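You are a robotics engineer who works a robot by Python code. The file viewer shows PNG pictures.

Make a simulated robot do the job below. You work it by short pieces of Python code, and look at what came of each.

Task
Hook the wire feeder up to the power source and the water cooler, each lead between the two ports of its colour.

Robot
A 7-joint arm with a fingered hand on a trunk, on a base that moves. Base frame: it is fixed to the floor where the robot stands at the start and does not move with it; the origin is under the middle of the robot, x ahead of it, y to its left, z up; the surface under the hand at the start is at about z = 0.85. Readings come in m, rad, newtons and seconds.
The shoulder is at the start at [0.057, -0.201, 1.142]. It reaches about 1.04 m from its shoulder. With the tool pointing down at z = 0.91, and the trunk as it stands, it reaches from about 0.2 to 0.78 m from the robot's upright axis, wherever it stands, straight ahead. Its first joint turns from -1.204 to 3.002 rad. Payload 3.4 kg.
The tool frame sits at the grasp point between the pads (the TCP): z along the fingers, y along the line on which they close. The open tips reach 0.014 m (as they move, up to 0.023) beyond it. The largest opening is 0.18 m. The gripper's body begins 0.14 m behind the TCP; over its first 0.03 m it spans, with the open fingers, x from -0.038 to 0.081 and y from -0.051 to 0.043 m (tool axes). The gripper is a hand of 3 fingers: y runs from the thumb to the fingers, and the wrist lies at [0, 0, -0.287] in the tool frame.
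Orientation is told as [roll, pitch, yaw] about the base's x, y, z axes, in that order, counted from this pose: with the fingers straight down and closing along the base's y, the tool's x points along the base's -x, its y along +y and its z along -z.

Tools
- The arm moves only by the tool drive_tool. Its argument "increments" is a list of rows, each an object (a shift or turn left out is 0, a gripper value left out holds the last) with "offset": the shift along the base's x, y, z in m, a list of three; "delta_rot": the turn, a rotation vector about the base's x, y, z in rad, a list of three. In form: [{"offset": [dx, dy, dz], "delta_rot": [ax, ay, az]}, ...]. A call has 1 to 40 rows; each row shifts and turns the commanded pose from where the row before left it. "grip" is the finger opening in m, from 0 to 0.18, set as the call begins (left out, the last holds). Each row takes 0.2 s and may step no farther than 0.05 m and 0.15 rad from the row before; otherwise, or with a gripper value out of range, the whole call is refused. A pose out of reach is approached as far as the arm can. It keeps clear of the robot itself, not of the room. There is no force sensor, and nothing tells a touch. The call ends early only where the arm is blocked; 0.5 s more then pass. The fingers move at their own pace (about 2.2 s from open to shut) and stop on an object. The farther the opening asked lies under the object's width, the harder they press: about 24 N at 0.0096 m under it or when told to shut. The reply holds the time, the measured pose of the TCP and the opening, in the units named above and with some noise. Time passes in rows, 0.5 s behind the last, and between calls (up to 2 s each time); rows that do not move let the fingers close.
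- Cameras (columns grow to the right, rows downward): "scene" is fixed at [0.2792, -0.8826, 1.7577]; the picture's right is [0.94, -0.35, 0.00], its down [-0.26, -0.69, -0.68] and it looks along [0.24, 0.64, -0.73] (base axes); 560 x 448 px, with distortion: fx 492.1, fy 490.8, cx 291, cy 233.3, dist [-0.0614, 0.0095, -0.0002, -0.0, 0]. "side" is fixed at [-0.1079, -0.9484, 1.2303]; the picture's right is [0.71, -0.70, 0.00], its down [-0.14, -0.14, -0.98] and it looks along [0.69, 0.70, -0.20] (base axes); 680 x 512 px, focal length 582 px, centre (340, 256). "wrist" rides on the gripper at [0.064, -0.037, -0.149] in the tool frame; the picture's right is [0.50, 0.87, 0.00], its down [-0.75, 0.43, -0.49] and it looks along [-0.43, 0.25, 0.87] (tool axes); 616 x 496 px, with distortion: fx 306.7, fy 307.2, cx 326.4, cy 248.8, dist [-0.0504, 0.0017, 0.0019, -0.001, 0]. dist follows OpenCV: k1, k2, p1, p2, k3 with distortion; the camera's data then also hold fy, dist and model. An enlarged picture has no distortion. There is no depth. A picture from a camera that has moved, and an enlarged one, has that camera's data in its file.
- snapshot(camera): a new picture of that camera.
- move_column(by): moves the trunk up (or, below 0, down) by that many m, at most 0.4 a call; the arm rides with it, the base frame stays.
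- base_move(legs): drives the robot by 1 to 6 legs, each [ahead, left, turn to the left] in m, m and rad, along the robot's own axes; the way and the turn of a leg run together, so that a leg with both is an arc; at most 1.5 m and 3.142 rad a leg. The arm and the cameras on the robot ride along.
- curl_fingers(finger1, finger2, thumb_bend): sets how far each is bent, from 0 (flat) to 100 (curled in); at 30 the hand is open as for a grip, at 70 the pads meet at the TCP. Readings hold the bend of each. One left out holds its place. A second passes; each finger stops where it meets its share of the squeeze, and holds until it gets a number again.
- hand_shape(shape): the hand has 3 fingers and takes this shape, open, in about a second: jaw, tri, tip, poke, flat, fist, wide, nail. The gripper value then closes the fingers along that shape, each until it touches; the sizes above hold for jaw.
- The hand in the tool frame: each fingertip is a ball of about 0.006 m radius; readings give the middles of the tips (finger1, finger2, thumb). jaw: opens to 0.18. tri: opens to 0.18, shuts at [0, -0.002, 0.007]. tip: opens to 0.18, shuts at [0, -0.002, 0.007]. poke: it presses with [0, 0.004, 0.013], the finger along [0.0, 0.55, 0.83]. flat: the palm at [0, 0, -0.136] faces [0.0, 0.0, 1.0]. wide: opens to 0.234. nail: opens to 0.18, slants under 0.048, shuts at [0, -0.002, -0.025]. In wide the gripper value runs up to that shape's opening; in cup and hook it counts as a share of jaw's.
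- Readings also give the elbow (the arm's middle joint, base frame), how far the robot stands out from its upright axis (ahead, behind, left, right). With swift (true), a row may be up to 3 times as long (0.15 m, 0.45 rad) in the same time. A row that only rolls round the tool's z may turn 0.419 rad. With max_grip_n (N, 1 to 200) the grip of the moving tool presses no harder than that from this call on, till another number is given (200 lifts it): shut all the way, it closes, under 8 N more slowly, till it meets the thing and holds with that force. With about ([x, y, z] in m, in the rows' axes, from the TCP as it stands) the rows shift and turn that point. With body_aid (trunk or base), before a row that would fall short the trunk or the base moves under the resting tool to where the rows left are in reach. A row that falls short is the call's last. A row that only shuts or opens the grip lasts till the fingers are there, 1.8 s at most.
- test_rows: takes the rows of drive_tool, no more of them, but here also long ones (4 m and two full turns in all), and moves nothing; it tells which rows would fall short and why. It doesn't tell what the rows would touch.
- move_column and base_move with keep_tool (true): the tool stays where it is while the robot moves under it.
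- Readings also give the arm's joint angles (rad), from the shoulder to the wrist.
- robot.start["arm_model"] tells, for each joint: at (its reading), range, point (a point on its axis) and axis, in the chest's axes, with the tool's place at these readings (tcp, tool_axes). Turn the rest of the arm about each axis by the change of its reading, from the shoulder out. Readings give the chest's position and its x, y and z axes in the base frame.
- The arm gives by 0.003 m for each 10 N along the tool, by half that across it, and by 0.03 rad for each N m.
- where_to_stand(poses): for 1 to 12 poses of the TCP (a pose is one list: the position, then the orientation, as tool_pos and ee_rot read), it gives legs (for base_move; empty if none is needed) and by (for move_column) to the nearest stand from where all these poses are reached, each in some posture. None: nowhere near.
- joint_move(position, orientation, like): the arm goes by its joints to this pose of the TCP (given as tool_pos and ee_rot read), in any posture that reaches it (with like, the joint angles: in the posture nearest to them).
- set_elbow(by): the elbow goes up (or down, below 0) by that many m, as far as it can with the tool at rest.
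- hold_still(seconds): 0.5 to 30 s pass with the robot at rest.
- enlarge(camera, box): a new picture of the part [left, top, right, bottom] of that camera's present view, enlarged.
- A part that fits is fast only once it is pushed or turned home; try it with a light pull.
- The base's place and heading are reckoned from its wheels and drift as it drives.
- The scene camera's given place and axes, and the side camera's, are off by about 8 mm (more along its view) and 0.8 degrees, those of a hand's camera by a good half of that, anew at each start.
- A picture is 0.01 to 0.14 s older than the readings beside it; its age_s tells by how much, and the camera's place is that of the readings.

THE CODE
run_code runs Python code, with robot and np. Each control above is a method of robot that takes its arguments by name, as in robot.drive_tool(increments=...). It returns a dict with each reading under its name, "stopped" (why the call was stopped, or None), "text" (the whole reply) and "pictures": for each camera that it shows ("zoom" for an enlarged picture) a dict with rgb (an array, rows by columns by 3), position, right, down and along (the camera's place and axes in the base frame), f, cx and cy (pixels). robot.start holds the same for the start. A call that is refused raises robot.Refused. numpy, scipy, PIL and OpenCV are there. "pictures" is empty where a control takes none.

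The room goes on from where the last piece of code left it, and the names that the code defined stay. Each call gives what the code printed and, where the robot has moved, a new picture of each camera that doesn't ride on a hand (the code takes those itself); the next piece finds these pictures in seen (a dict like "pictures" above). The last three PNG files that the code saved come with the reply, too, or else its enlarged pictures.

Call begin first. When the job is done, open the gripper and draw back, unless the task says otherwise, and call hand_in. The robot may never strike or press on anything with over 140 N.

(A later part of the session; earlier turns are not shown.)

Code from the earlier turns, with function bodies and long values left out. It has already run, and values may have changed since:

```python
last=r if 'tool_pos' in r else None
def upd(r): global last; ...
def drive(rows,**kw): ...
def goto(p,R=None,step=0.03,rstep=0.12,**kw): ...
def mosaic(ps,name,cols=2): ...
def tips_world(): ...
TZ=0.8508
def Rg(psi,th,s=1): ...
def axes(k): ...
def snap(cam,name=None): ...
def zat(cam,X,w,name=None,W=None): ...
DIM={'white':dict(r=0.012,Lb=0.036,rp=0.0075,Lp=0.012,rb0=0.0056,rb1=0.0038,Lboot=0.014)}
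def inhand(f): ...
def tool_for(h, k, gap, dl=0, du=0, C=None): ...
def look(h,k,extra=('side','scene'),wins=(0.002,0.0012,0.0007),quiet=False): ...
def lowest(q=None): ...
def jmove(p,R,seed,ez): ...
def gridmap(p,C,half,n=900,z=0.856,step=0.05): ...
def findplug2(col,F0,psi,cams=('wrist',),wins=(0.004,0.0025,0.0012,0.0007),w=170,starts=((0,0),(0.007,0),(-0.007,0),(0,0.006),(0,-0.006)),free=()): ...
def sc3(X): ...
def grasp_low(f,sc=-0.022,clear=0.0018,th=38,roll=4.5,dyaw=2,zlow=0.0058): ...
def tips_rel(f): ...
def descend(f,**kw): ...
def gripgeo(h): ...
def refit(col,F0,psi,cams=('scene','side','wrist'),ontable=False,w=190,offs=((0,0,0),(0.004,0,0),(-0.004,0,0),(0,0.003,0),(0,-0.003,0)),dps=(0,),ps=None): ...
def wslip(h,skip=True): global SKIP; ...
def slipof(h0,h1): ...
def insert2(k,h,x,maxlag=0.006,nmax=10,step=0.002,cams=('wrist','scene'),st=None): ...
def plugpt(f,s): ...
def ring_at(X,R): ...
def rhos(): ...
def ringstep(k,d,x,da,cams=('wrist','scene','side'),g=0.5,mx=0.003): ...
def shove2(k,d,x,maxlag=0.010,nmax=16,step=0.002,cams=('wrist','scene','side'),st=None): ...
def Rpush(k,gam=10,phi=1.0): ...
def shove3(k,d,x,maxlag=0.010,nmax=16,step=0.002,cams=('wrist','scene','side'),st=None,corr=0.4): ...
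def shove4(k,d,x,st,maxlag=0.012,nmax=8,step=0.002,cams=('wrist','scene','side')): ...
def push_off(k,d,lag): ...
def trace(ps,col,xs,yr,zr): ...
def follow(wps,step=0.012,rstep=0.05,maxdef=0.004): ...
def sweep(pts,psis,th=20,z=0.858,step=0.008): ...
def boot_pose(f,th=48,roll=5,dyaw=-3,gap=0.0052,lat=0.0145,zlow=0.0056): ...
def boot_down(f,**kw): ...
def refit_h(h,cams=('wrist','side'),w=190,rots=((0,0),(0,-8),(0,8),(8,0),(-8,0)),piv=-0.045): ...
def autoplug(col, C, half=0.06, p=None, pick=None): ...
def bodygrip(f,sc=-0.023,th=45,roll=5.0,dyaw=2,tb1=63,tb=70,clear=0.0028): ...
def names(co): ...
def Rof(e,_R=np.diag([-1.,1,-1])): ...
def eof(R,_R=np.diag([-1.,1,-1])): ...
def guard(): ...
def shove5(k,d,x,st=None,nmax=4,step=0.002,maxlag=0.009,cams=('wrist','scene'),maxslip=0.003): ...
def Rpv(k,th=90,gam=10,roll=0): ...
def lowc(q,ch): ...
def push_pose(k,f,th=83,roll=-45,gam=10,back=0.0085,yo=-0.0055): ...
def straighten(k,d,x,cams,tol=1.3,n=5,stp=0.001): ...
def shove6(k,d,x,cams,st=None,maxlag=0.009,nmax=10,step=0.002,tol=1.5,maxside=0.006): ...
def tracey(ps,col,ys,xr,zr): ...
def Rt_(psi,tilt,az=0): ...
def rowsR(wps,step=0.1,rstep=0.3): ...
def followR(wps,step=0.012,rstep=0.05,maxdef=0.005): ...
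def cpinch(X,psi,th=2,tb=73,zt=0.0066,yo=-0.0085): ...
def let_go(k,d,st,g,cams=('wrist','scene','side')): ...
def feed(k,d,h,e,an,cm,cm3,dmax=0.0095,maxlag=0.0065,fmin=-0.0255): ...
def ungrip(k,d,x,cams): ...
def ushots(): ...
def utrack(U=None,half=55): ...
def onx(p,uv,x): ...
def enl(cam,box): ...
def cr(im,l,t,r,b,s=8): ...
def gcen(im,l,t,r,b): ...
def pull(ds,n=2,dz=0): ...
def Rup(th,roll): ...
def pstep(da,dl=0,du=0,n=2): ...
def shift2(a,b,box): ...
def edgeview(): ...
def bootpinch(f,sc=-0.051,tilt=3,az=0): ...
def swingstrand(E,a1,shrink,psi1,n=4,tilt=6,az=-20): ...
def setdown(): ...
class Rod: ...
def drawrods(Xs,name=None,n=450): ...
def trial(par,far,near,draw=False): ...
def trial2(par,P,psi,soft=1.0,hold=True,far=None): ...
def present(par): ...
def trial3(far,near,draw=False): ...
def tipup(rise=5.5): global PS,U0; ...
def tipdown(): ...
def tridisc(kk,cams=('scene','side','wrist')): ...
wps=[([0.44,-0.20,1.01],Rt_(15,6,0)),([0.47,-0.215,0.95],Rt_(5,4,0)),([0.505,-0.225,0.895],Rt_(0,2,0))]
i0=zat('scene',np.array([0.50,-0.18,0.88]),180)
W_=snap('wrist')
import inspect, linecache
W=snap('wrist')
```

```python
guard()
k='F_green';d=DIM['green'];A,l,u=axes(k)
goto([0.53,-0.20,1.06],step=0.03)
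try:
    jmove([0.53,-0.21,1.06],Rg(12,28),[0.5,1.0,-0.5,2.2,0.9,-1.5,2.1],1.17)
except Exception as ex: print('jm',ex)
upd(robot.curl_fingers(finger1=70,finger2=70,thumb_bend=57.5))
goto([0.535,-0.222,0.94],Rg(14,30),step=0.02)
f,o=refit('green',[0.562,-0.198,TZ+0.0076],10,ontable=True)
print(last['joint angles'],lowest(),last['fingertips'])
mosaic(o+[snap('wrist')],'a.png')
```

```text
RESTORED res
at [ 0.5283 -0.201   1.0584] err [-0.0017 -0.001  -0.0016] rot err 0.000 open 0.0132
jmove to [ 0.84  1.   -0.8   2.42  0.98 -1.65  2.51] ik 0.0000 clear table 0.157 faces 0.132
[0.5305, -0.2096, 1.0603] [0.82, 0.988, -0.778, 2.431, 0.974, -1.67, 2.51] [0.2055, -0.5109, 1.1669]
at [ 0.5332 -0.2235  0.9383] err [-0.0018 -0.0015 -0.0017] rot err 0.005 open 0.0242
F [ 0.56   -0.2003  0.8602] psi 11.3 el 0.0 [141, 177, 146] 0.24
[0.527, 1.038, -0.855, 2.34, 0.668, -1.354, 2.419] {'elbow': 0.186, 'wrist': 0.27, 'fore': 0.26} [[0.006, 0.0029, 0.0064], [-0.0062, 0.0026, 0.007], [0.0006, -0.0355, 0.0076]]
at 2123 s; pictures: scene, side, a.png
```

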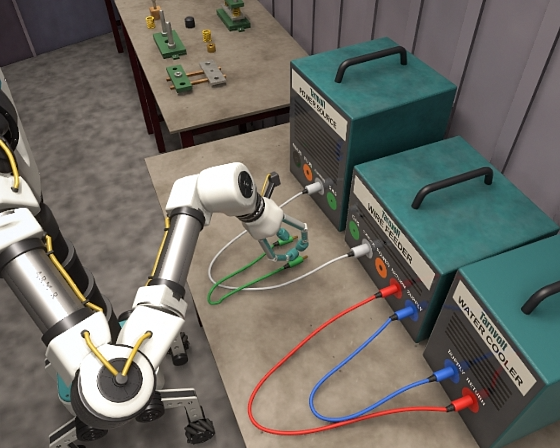

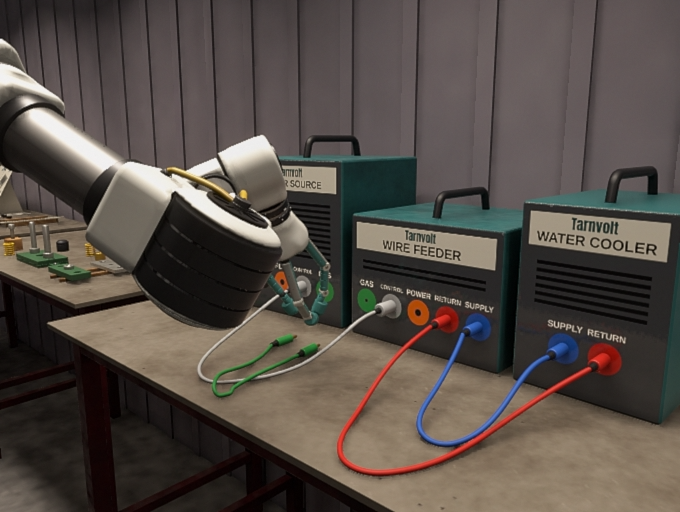

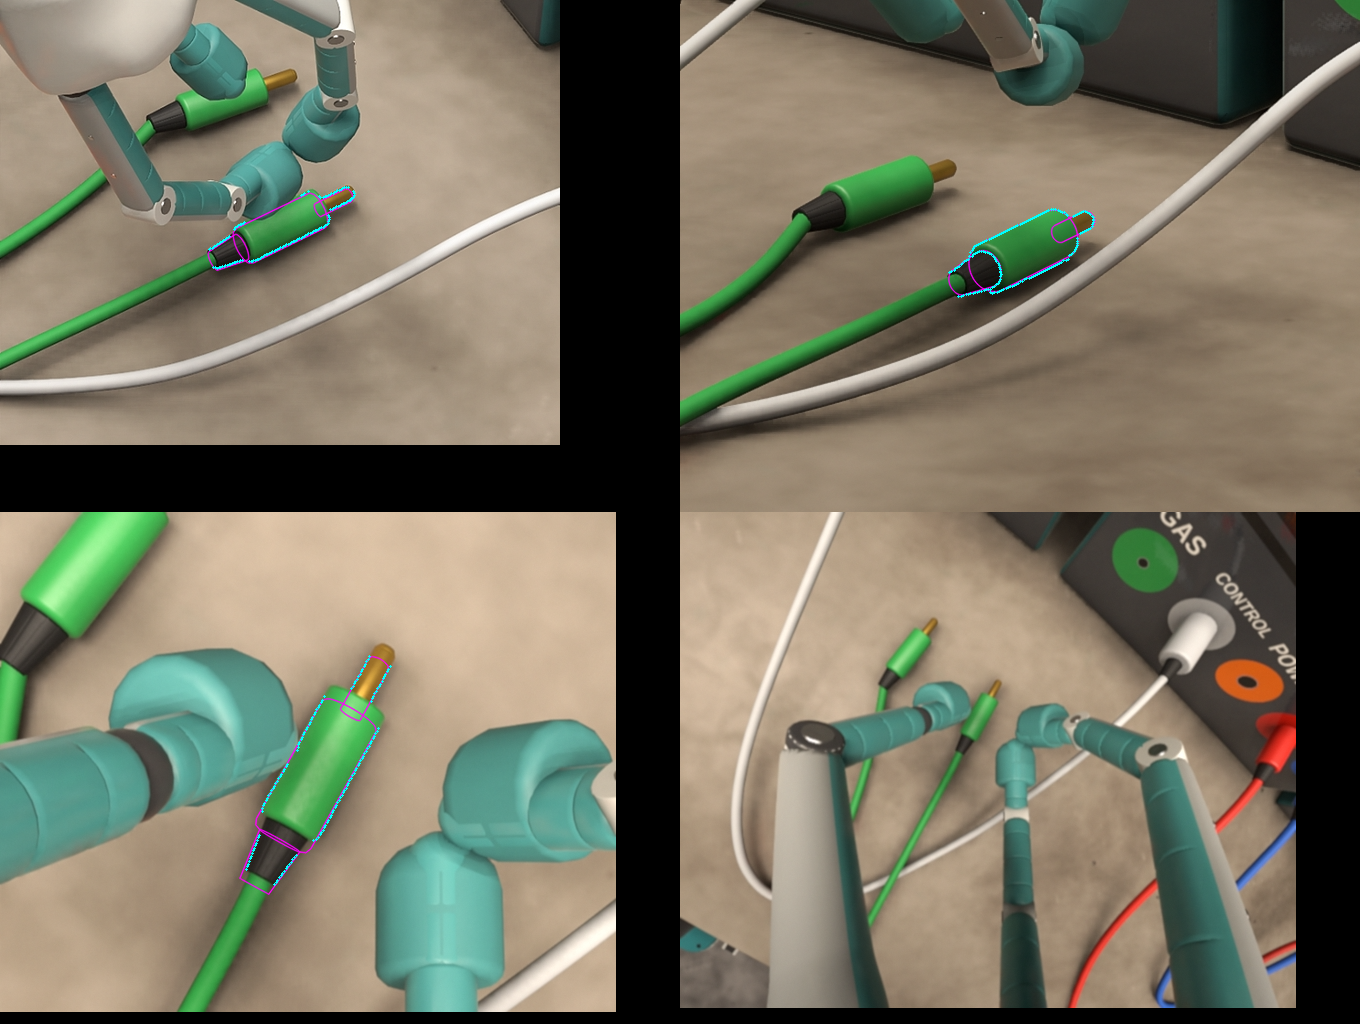

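```python
f1,o1=findplug2('green',[0.563,-0.199],11,cams=('wrist',))
f2,o2=findplug2('green',[0.563,-0.199],11,cams=('wrist','side'))
f3,o3=findplug2('green',[0.563,-0.199],11,cams=('wrist',),free=('r','Lb','Lp','rp'))
print(f3['d'])
mosaic(o1+o2+o3,'a.png')
```

```text
F [ 0.5639 -0.1998  0.8584] psi 11.5 el -0.0 n [202] med 0.02 {'r': 0.0076, 'Lb': 0.0361, 'rp': 0.0028, 'Lp': 0.0155, 'rb0': 0.0056, 'rb1': 0.004, 'Lboot': 0.0128, 'id': 4.0}
F [ 0.5635 -0.1997  0.8602] psi 11.5 el -0.0 n [203, 123] med 0.15 {'r': 0.0076, 'Lb': 0.0361, 'rp': 0.0028, 'Lp': 0.0155, 'rb0': 0.0056, 'rb1': 0.004, 'Lboot': 0.0128, 'id': 4.0}
F [ 0.5638 -0.1998  0.8586] psi 11.5 el -0.0 n [201] med 0.00 {'r': 0.0078, 'Lb': 0.0371, 'rp': 0.0028, 'Lp': 0.0159, 'rb0': 0.0056, 'rb1': 0.004, 'Lboot': 0.0128, 'id': 4.0}
{'r': np.float64(0.007812672459532639), 'Lb': np.float64(0.037101650509119885), 'rp': np.float64(0.0028027574301065653), 'Lp': np.float64(0.01588365962490654), 'rb0': 0.0056, 'rb1': 0.004, 'Lboot': 0.0128, 'id': 4}
at 2123 s; pictures: a.png
```

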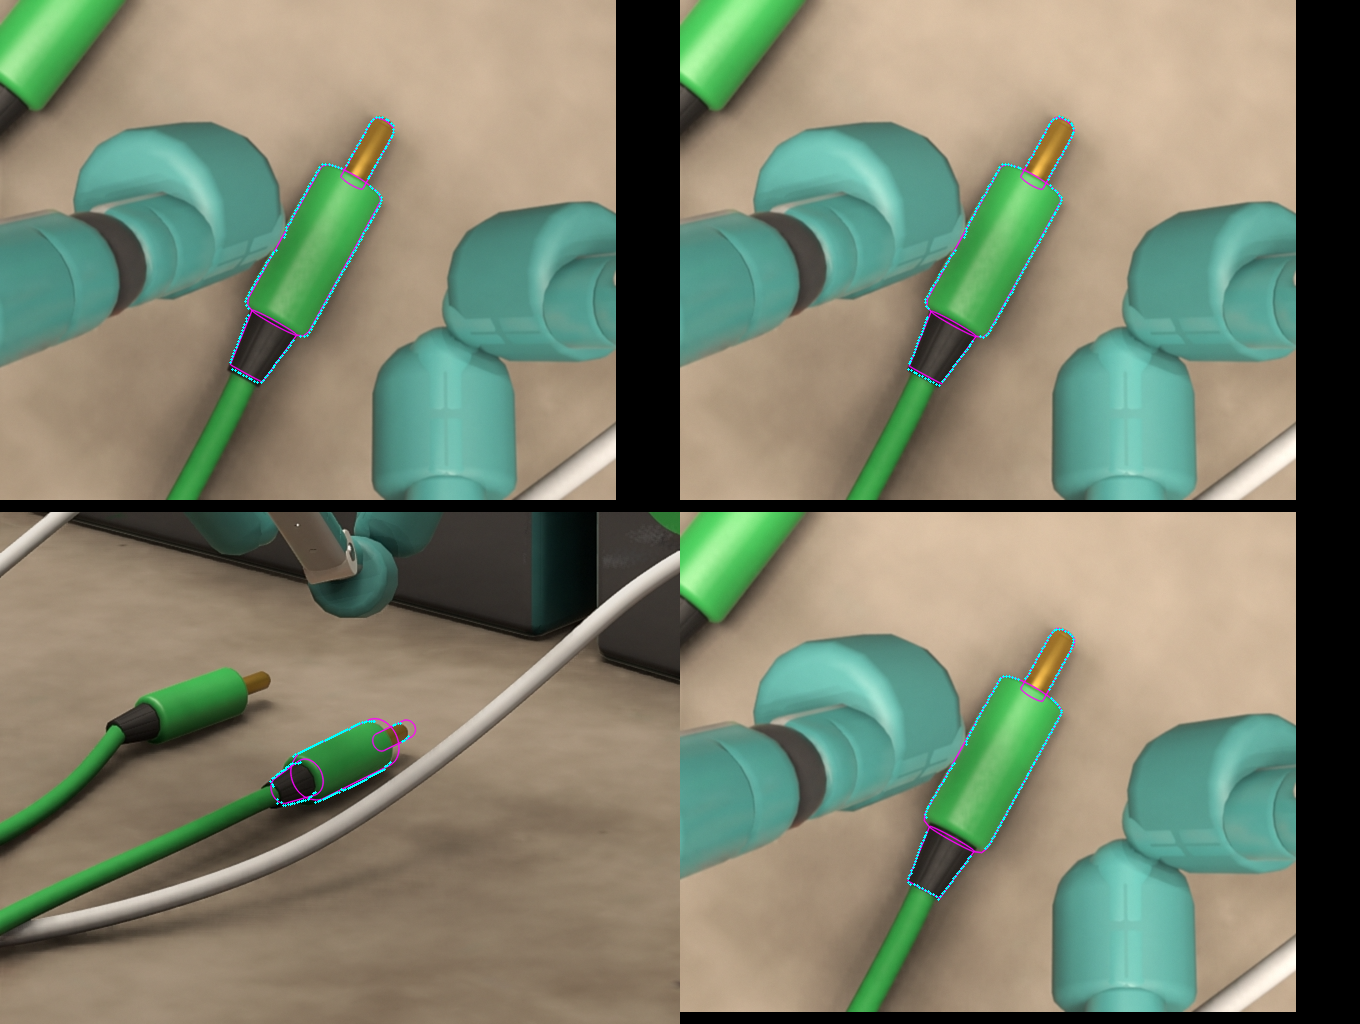

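```python
def bodygrip2(f,sc=-0.023,th=26,roll=2.0,dyaw=3,tb1=64,tb=70,clear=0.0022,zlow=0.0062):
    pg,R=descend(f,sc=sc,th=th,roll=roll,clear=clear,zlow=zlow,dyaw=dyaw)
    upd(robot.curl_fingers(thumb_bend=tb1));print(tips_rel(f),last['fingertips'],last['bend'],(tips_world()[:,2]-TZ).round(4))
    return pg,R
f=f2
pg,Rq=grasp_low(f,sc=-0.023,th=26,roll=2.0,clear=0.0022,zlow=0.0062,dyaw=3)
goto(pg+[0,0,0.026],Rq,step=0.012)
f,o=findplug2('green',f['F'],f['psi'],cams=('wrist','side'))
pg,Rq=bodygrip2(f,tb1=62)
f_,o=findplug2('green',f['F'],f['psi'],cams=('wrist','side'));gripgeo(inhand(f_))
mosaic(o+[zat('scene',f['F']-0.02*f['a'],94)],'a.png')
```

```text
at [ 0.5421 -0.2176  0.8936] err [0.0014 0.0005 0.0017] rot err 0.008 open 0.0242
F [ 0.5618 -0.1991  0.859 ] psi 11.4 el -0.0 n [203, 139] med 0.13 {'r': 0.0076, 'Lb': 0.0361, 'rp': 0.0028, 'Lp': 0.0155, 'rb0': 0.0056, 'rb1': 0.004, 'Lboot': 0.0128, 'id': 4.0}
at [ 0.5396 -0.2176  0.8922] err [ 0.0007 -0.0001  0.0003] rot err 0.002 open 0.0242
True [[-17.7, -15.6, 5.3], [-28.4, -16.0, -0.6], [-23.8, 22.4, 0.4]]
settled 1 err mm [ 0.8  0.1 -0.4] rot [ 0.001  0.005 -0.003]
tips a,l,u [[-18.5, -16.0, 4.9], [-28.6, -16.7, -0.7], [-25.2, 22.5, -0.1]] [[0.006, 0.0029, 0.0064], [-0.0056, 0.0028, 0.007], [0.0003, -0.0361, 0.0076]] {'elbow': 0.154, 'wrist': 0.206, 'fore': 0.198}
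[[-18.9, -16.9, 4.6], [-31.5, -19.3, -1.1], [-25.4, 10.2, 0.0]] [[0.006, 0.0029, 0.0064], [-0.008, 0.0044, 0.006], [-0.0001, -0.0247, 0.0074]] [70.0, 69.0, 62.0] [0.0122 0.0065 0.0076]
F [ 0.5635 -0.2008  0.8584] psi 11.3 el -0.0 n [153, 40] med 0.03 {'r': 0.0076, 'Lb': 0.0361, 'rp': 0.0028, 'Lp': 0.0155, 'rb0': 0.0056, 'rb1': 0.004, 'Lboot': 0.0128, 'id': 4.0}
  tips in plug frame [[-20.2, -15.1, 4.6], [-32.8, -17.5, -1.2], [-26.7, 12.1, 0.0]] angles [17. -4.  0.] dist [15.7 17.5 12.1]
at 2132 s; pictures: scene, side, a.png
```

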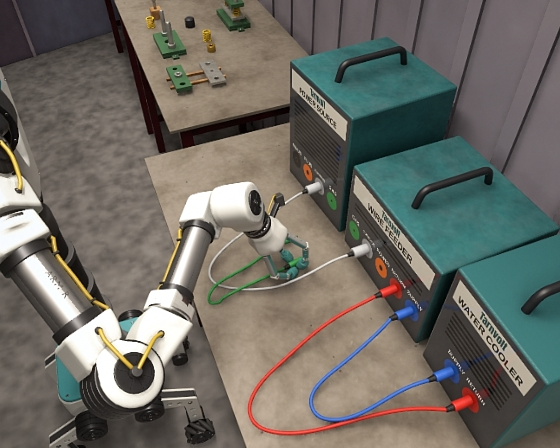

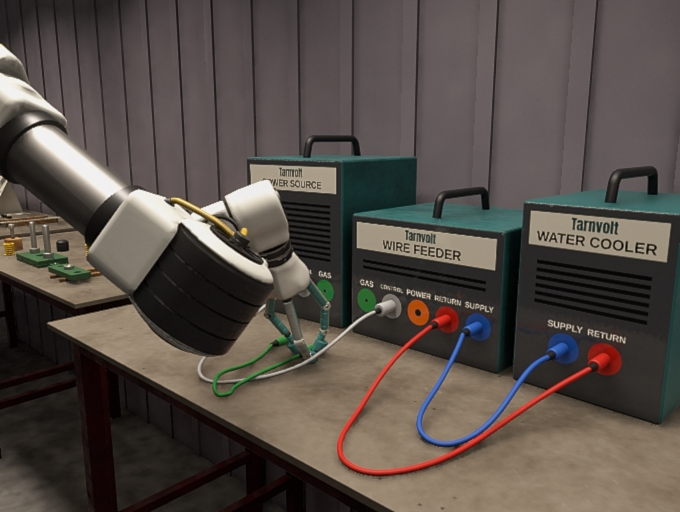

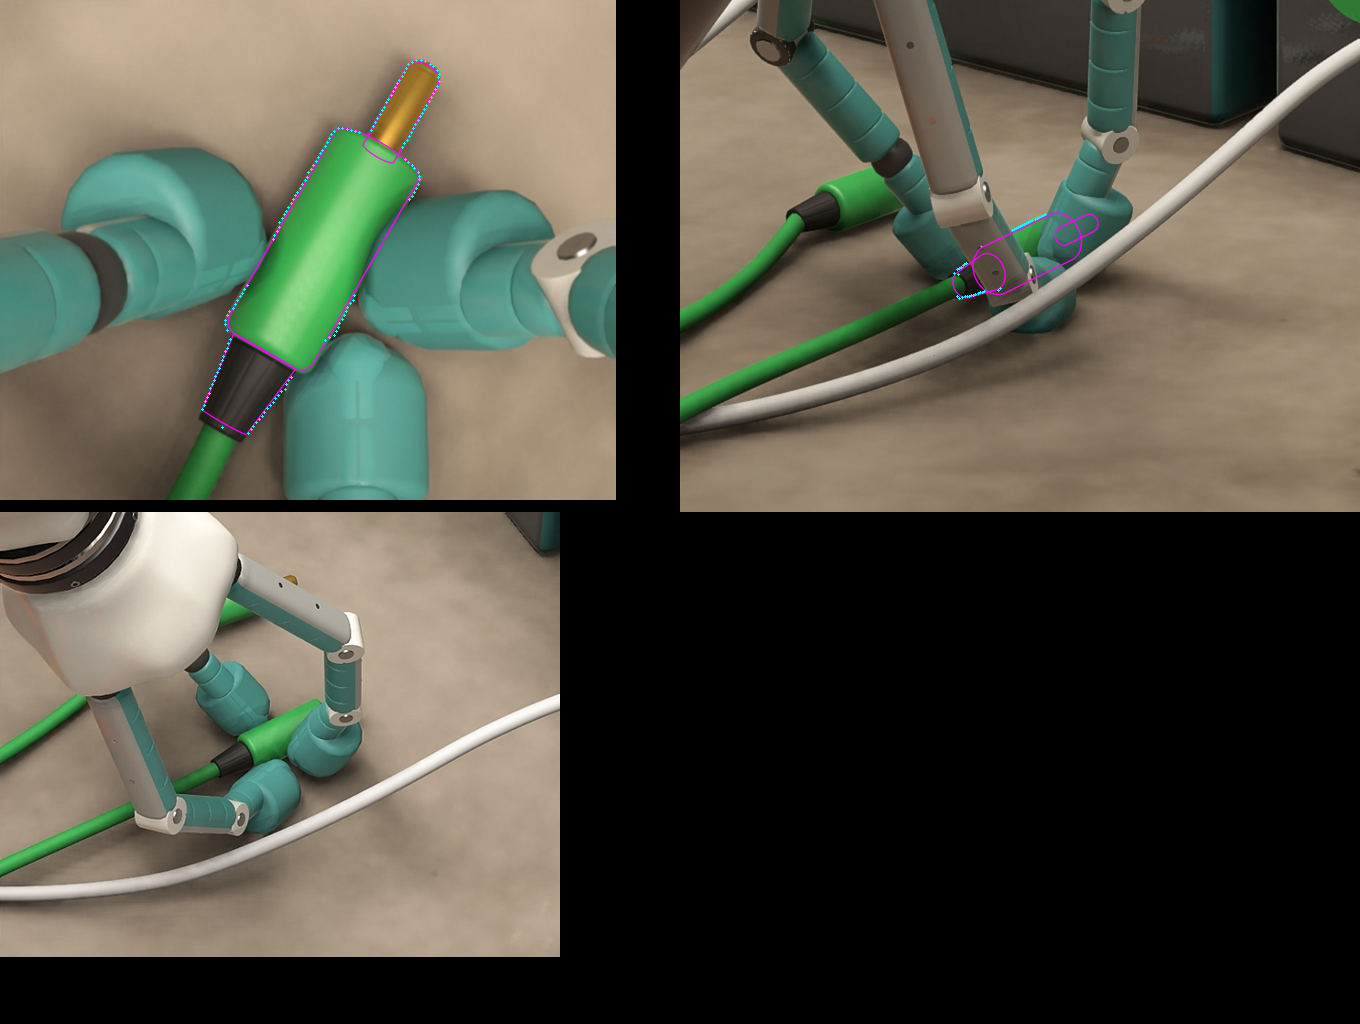

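```python
upd(robot.curl_fingers(finger1=70,finger2=70));print(last['fingertips'],last['bend'])
upd(robot.curl_fingers(thumb_bend=70));print(last['fingertips'],last['bend'],(tips_world()[:,2]-TZ).round(4))
h=inhand(f_);ft=np.array(last['fingertips']);h['F'][1]=(ft[:2,1].mean()+ft[2,1])/2+0.001
h,f2,o0=refit_h(h,cams=('wrist','scene'))
drive([{'offset':[0,0,0.002]}]*2);print(last['fingertips'],last['bend'])
drive([{'offset':[0,0,0.003]}]*4);print(last['fingertips'],last['bend'])
h,f2,o=refit_h(h,cams=('wrist','scene','side'))
mosaic(o0[:1]+o,'a.png')
```

```text
[[0.006, 0.0029, 0.0064], [-0.0061, 0.0028, 0.0082], [-0.0001, -0.0247, 0.0074]] [70.0, 70.0, 62.0]
[[0.006, 0.0065, 0.0081], [-0.0059, 0.0078, 0.0073], [-0.0007, -0.0155, 0.01]] [68.0, 68.0, 68.0] [0.0131 0.0086 0.0077]
plug F [ 0.565  -0.2046  0.8601] psi 14.3 el -0.3 n [144, 67] med 0.07 tilt 26.3 skew 0.2
  tips in plug frame [[-18.8, -11.8, 3.7], [-29.8, -13.3, -0.8], [-24.1, 10.1, -1.7]] angles [ 18.  -3. -10.] dist [12.3 13.3 10.2]
[[0.0068, 0.0049, 0.008], [-0.0058, 0.0053, 0.0065], [0.0003, -0.0172, 0.0103]] [69.0, 69.0, 67.0]
[[0.0068, 0.0049, 0.008], [-0.0058, 0.0053, 0.0065], [0.0003, -0.0172, 0.0103]] [69.0, 69.0, 67.0]
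plug F [ 0.5639 -0.2028  0.8744] psi 14.1 el -1.0 n [142, 64, 31] med 0.07 tilt 27.1 skew 0.3
  tips in plug frame [[-18.5, -11.8, 3.6], [-30.4, -12.4, -0.8], [-23.3, 10.1, -2.2]] angles [ 17.  -4. -13.] dist [12.3 12.5 10.3]
at 2137 s; pictures: scene, side, a.png
```

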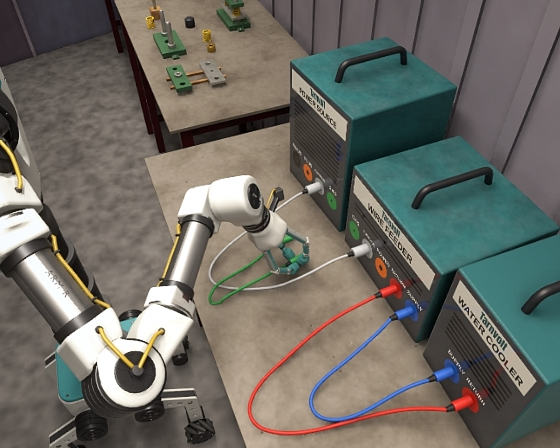

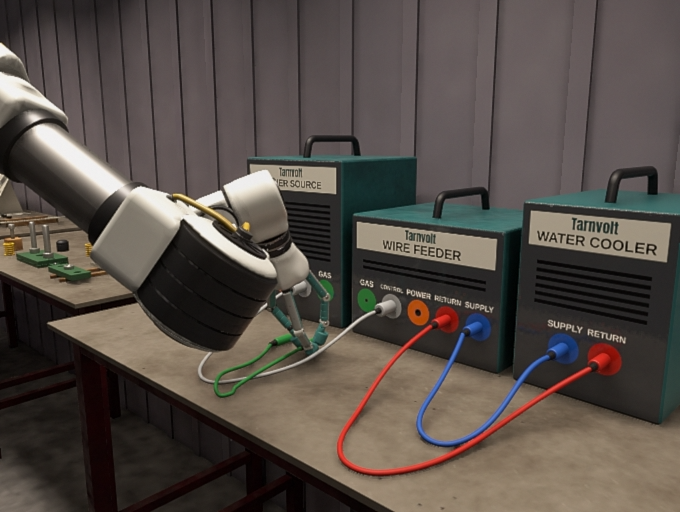

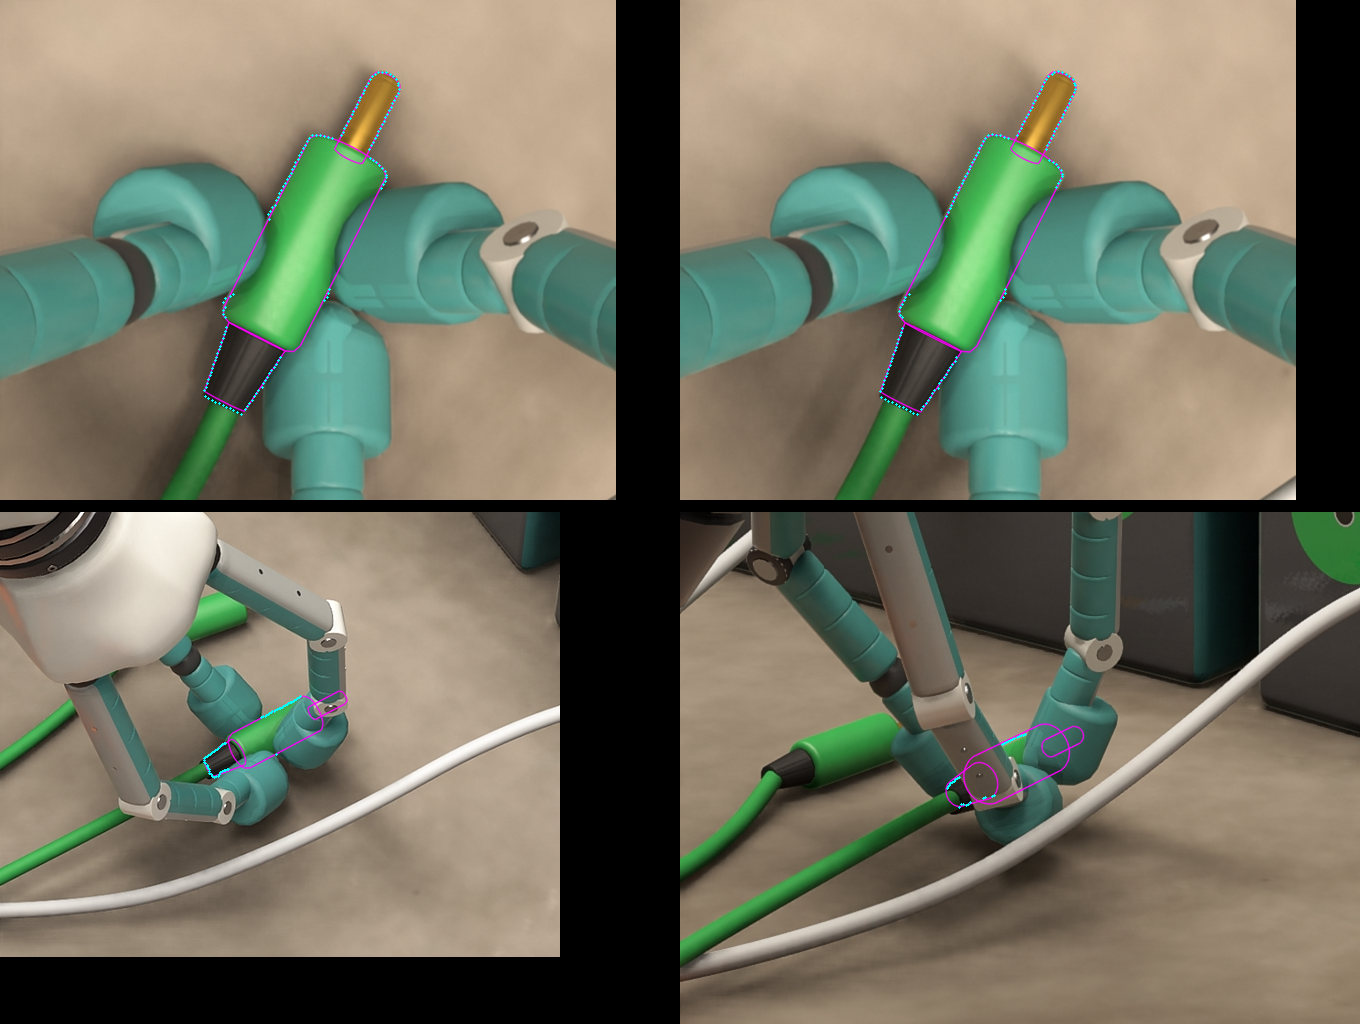

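```python
pt,Rt=tool_for(h,k,0.05,dl=0.004,du=-0.015)
goto(pt,Rt,step=0.01,rstep=0.04)
h,f2,o=refit_h(h,cams=('wrist','scene'));print(last['fingertips'])
pt,Rt=tool_for(h,k,0.02)
goto(pt,Rt,step=0.01,rstep=0.05)
h,f2,o=refit_h(h,cams=('wrist','scene'));print(last['fingertips'])
h,e,an,o=look(h,k,extra=('side','scene'))
mosaic(o,'a.png');print(last['joint angles'],lowest())
```

```text
at [ 0.5912 -0.2215  0.9168] err [-0.0005 -0.0006 -0.0016] rot err 0.006 open 0.0087
plug F [ 0.6192 -0.2112  0.9105] psi 3.7 el 0.5 n [142, 70] med 0.08 tilt 26.2 skew -0.1
  tips in plug frame [[-19.0, -13.4, 2.3], [-30.9, -13.8, -1.9], [-23.7, 8.7, -2.6]] angles [ 10.  -8. -16.] dist [13.6 13.9  9.1]
[[0.0068, 0.0049, 0.008], [-0.0058, 0.0053, 0.0065], [0.0003, -0.0172, 0.0103]]
at [ 0.6223 -0.2264  0.9326] err [ 0.0007 -0.0018 -0.0002] rot err 0.005 open 0.0087
plug F [ 0.6499 -0.2175  0.927 ] psi 3.3 el 0.3 n [143, 63] med 0.04 tilt 26.1 skew -0.1
  tips in plug frame [[-18.4, -12.3, 1.5], [-30.4, -12.7, -2.7], [-23.2, 9.8, -3.4]] angles [  7. -12. -19.] dist [12.4 12.9 10.4]
[[0.0068, 0.0049, 0.008], [-0.0058, 0.0053, 0.0065], [0.0003, -0.0172, 0.0103]]
tip a,l,u [-19.9  -1.9  -0.3] yaw,el [-0.   0.7] n [142, 25, 53] shift [-0.3  1.3 -0.2] | in hand [22.4 -7.2 18.6] tilt 25.8 skew -0.1
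[0.721, 0.81, -0.899, 2.039, 0.691, -1.504, 2.461] {'elbow': 0.163, 'wrist': 0.273, 'fore': 0.265}
at 2140 s; pictures: scene, side, a.png
```

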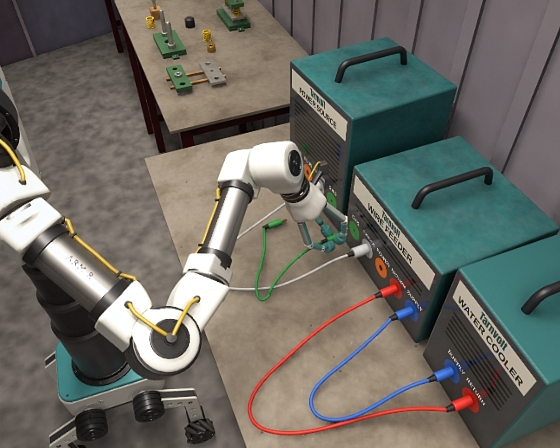

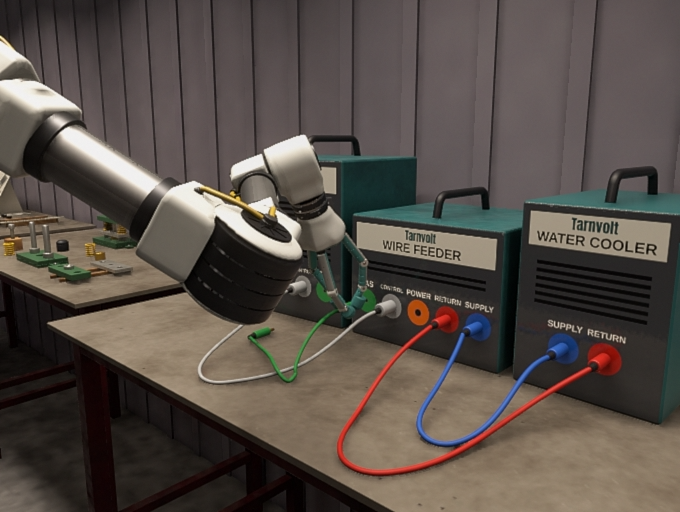

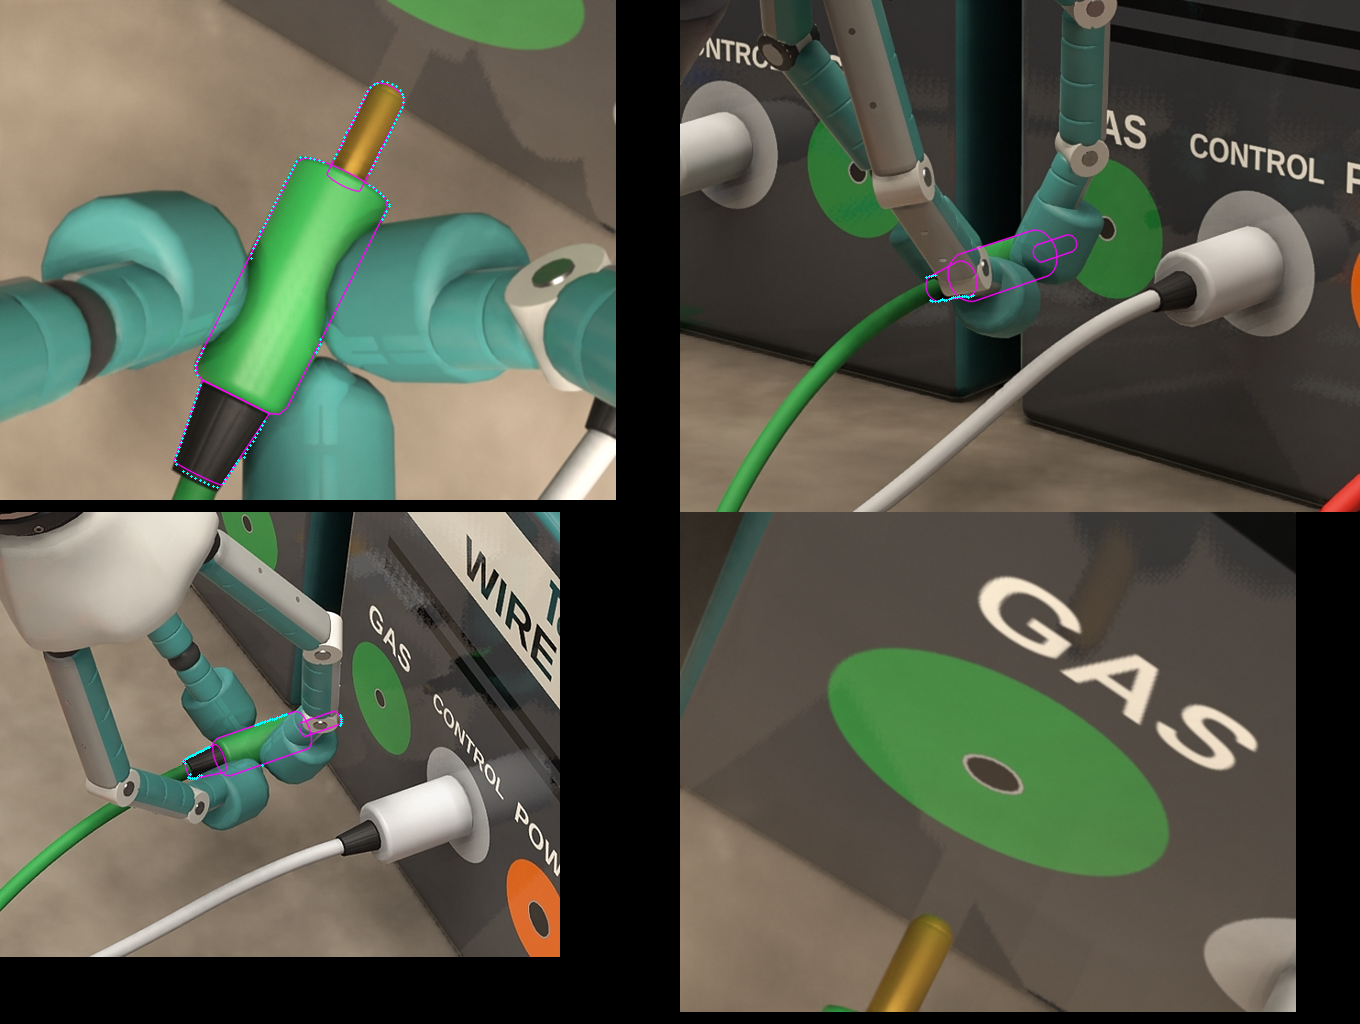

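```python
cm=('scene','side');cm3=('wrist','scene','side')
x,o,st5,h=feed(k,d,h,e,an,cm,cm3)
mosaic(o,'a.png');print(last['fingertips'],last['bend'])
```

```text
tip a,l,u [-13.8   0.6  -0.3] yaw,el [ 0.1 -0.1] n [142, 46, 26] shift [0.1 0.8 0. ] | in hand [21.8 -6.7 18.6] tilt 25.5 skew -0.2
tip a,l,u [-6.   1.6  1.4] yaw,el [0.2 0.1] n [142, 33, 34] shift [-0.8  0.6  0.4] | in hand [21.3 -7.2 19.3] tilt 25.3 skew -0.4
tip a,l,u [-4.2 -0.1  0.3] yaw,el [ 0.2 -0. ] n [143, 36, 38] shift [-1.   0.7  0.7] | in hand [22.5 -7.6 19.3] tilt 25.4 skew -0.4
tip a,l,u [-2.7 -0.5  0.6] yaw,el [ 0.2 -0. ] n [142, 35, 40] shift [-1.2  0.1  0.2] | in hand [23.2 -8.1 18.1] tilt 25.4 skew -0.4
cmd 2.0 moved [3.  0.3 1.7] tip a,l,u [ 0.3 -0.9  0.5] yaw,el [0.5 0.1] n [139, 47, 40] shift [-1.1  1.7 -0.2] | in hand [22.4 -5.6 19.3] tilt 25.3 skew -0.7
cmd 4.0 moved [ 5.4 -1.6  0.8] tip a,l,u [2.8 0.3 1.1] yaw,el [ 1.5 -0. ] n [129, 36, 36] shift [-0.6  1.   0. ] | in hand [22.7 -9.1 17.9] tilt 25.3 skew -1.6
depth 2.8 of 15.5 yaw 1.7 el -0.3 off 0.4 0.8 score 132 tips [[-30.6, -14.8, 3.6], [-42.8, -15.5, -0.7], [-35.7, 7.0, -1.6]]
  tips in plug frame [[-18.3, -14.3, 2.6], [-30.5, -14.6, -1.7], [-22.7, 7.6, -2.6]] angles [ 10.  -7. -19.] dist [14.5 14.7  8.1]
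depth 3.1 of 15.5 yaw 1.3 el 0.0 off 0.4 0.8 score 135 tips [[-30.5, -14.7, 3.8], [-42.7, -15.3, -0.6], [-35.5, 7.1, -1.5]]
  tips in plug frame [[-18.5, -14.4, 3.0], [-30.7, -14.8, -1.4], [-23.0, 7.5, -2.3]] angles [ 12.  -5. -17.] dist [14.7 14.8  7.9]
      cmd 1.4 armlag 1.4 total lag 1.0 [[7, 5, 8], [-6, 5, 6], [0, -17, 10]]
depth 3.7 of 15.5 yaw 1.1 el 0.1 off 0.4 0.9 score 141 tips [[-30.1, -12.5, 4.5], [-42.3, -13.2, 0.1], [-35.1, 9.3, -0.8]]
  tips in plug frame [[-18.5, -12.3, 3.6], [-30.7, -12.8, -0.7], [-23.1, 9.6, -1.6]] angles [ 16.  -3. -10.] dist [12.8 12.8  9.7]
      cmd 2.8 armlag 2.4 total lag 1.9 [[7, 5, 8], [-6, 5, 6], [0, -17, 10]]
depth 4.1 of 15.5 yaw 0.6 el 0.3 off 0.4 0.8 score 139 tips [[-30.2, -12.2, 3.8], [-41.9, -14.3, -1.3], [-34.8, 8.2, -2.2]]
  tips in plug frame [[-18.9, -12.2, 3.2], [-30.7, -14.2, -1.9], [-23.3, 8.2, -2.8]] angles [ 15.  -8. -19.] dist [12.6 14.3  8.7]
      cmd 4.2 armlag 3.4 total lag 2.9 [[7, 3, 7], [-6, 5, 6], [0, -17, 10]]
depth 6.8 of 15.5 yaw 0.4 el 1.1 off 0.4 0.8 score 141 tips [[-26.4, -12.2, 4.4], [-38.5, -12.6, -1.1], [-31.0, 8.2, -1.6]]
  tips in plug frame [[-17.7, -12.4, 4.1], [-29.9, -12.7, -1.2], [-22.3, 8.0, -1.8]] angles [ 18.  -5. -13.] dist [13.1 12.8  8.2]
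      cmd 5.6 armlag 1.0 total lag 1.6 [[7, 3, 7], [-6, 4, 7], [0, -17, 10]]
depth 6.9 of 15.5 yaw 0.4 el 0.8 off 0.5 0.8 score 139 tips [[-26.4, -12.1, 4.6], [-38.5, -12.5, -0.9], [-31.0, 8.3, -1.4]]
  tips in plug frame [[-17.8, -12.3, 4.2], [-30.0, -12.7, -1.2], [-22.3, 8.1, -1.8]] angles [ 19.  -5. -13.] dist [13.  12.7  8.3]
      cmd 7.0 armlag 2.4 total lag 2.9 [[7, 3, 7], [-6, 4, 7], [0, -17, 10]]
depth 7.9 of 15.5 yaw 0.6 el 1.1 off 0.4 0.8 score 137 tips [[-25.4, -12.2, 4.3], [-37.5, -12.6, -1.2], [-29.9, 8.2, -1.7]]
  tips in plug frame [[-17.9, -12.3, 4.0], [-30.1, -12.6, -1.2], [-22.3, 8.1, -1.9]] angles [ 18.  -6. -13.] dist [13.  12.7  8.3]
      cmd 8.4 armlag 2.8 total lag 3.3 [[7, 3, 7], [-6, 4, 7], [0, -17, 10]]
[[0.007, 0.0032, 0.0069], [-0.0063, 0.0036, 0.0067], [0.0003, -0.0172, 0.0103]] [69.0, 69.0, 67.0]
at 2149 s; pictures: scene, side, a.png
```

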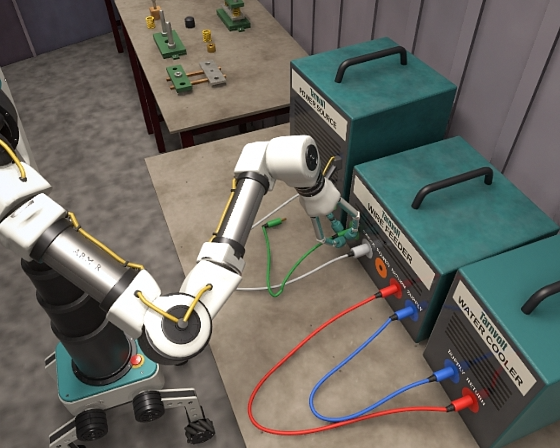

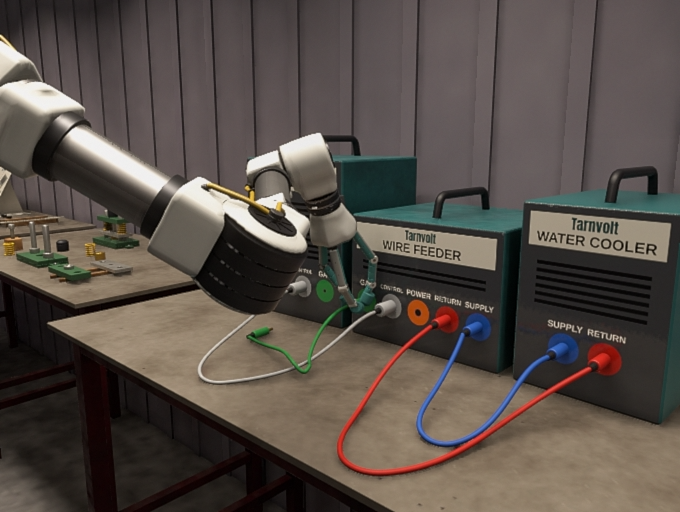

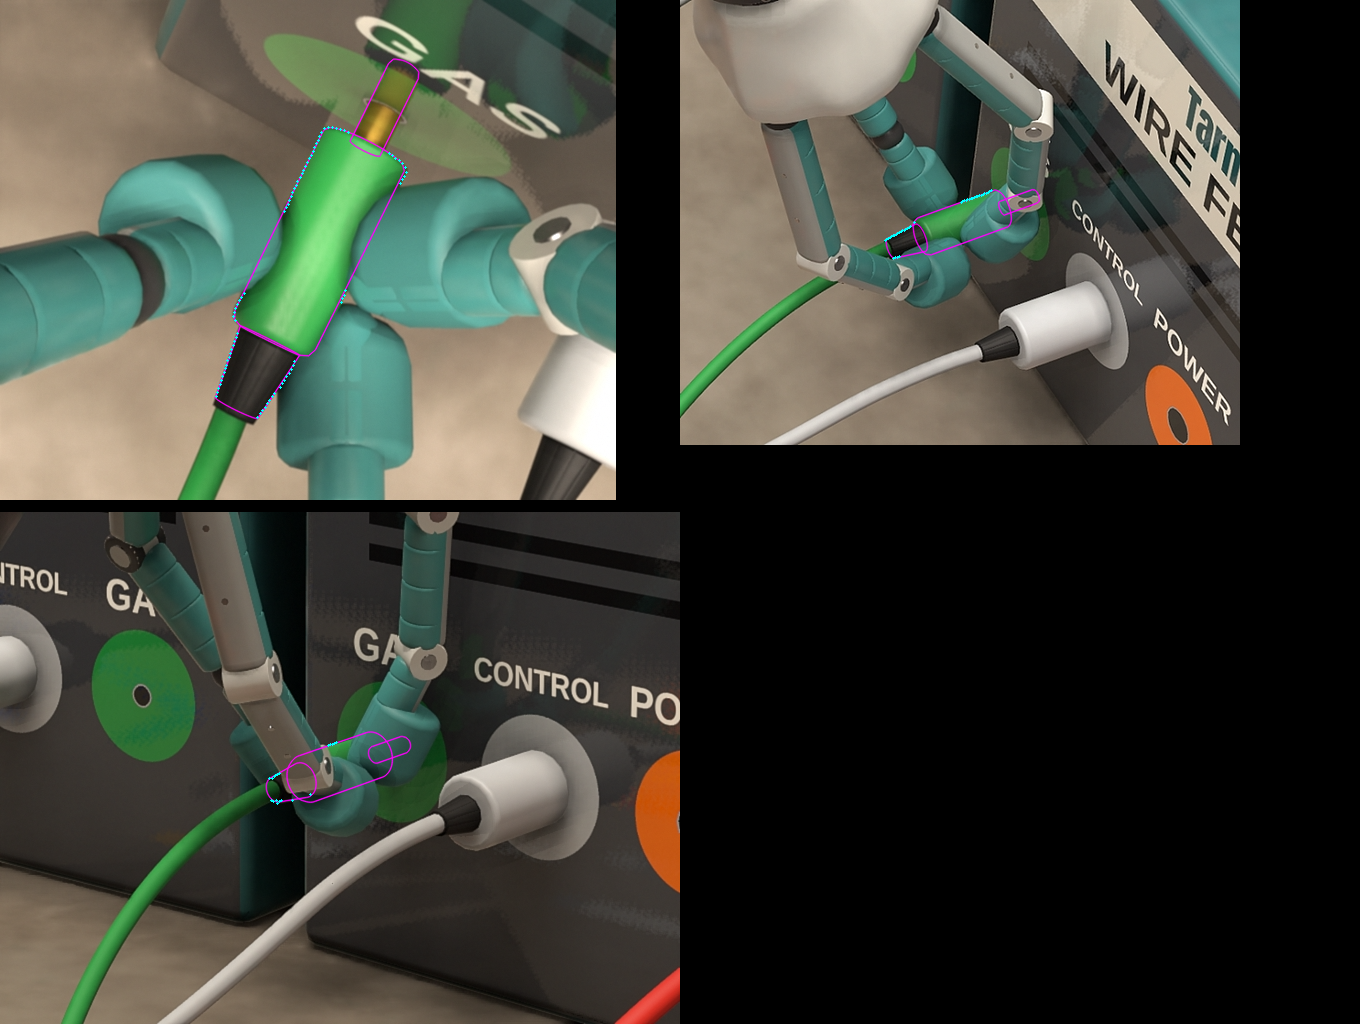

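```python
x,f,o=ungrip(k,d,x,cm3)
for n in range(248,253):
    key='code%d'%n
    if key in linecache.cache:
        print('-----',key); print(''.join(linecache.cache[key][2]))
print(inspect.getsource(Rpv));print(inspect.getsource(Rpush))
mosaic(o,'a.png')
```

```text
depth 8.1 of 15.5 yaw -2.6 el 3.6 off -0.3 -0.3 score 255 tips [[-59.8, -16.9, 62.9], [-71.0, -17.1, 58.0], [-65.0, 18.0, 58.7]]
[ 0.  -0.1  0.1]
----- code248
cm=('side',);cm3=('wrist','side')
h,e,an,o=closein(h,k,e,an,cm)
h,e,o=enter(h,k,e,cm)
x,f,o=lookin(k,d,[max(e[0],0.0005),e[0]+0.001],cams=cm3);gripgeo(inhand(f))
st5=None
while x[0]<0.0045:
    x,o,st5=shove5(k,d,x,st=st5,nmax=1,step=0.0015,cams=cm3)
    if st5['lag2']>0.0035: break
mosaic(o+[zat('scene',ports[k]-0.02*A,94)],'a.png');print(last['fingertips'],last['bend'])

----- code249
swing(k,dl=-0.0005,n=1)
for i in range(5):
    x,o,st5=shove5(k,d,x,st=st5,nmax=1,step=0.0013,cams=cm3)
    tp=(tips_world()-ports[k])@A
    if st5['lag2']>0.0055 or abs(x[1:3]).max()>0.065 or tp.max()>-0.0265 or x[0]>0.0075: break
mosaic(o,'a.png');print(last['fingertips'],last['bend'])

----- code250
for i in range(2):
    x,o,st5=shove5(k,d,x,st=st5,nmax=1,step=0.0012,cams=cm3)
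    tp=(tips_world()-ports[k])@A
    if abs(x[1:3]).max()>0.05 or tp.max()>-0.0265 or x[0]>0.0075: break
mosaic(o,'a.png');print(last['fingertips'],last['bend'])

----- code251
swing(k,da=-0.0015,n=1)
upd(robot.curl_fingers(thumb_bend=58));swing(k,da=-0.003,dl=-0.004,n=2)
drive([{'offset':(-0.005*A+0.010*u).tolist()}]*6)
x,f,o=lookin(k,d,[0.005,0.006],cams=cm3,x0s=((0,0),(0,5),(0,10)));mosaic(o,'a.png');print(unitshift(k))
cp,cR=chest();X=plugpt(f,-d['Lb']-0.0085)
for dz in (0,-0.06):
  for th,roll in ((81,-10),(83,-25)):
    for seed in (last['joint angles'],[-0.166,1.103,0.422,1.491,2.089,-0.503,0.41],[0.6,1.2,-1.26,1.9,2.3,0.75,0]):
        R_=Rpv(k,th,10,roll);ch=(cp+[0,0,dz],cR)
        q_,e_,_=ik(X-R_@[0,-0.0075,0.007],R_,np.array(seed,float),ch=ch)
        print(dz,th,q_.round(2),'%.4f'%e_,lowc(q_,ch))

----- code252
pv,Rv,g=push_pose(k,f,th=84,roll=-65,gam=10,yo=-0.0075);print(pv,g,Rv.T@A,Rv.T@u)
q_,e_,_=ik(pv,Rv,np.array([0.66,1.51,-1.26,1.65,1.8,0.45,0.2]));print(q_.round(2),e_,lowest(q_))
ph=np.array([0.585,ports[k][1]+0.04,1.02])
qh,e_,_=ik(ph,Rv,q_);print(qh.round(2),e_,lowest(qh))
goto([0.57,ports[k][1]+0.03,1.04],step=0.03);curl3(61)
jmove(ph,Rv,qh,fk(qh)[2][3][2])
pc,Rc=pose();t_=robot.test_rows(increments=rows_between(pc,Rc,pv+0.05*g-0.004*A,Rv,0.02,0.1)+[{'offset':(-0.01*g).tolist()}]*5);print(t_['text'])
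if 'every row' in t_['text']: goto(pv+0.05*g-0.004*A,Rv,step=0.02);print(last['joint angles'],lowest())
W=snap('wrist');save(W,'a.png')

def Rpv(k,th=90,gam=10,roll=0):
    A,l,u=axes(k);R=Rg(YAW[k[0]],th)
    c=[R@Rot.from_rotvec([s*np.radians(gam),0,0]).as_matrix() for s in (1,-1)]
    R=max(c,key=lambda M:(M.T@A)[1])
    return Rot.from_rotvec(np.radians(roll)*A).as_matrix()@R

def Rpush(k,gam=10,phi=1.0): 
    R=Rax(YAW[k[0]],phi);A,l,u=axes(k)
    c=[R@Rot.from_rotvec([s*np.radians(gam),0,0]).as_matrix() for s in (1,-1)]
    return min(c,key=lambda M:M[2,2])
at 2153 s; pictures: scene, side, a.png
```

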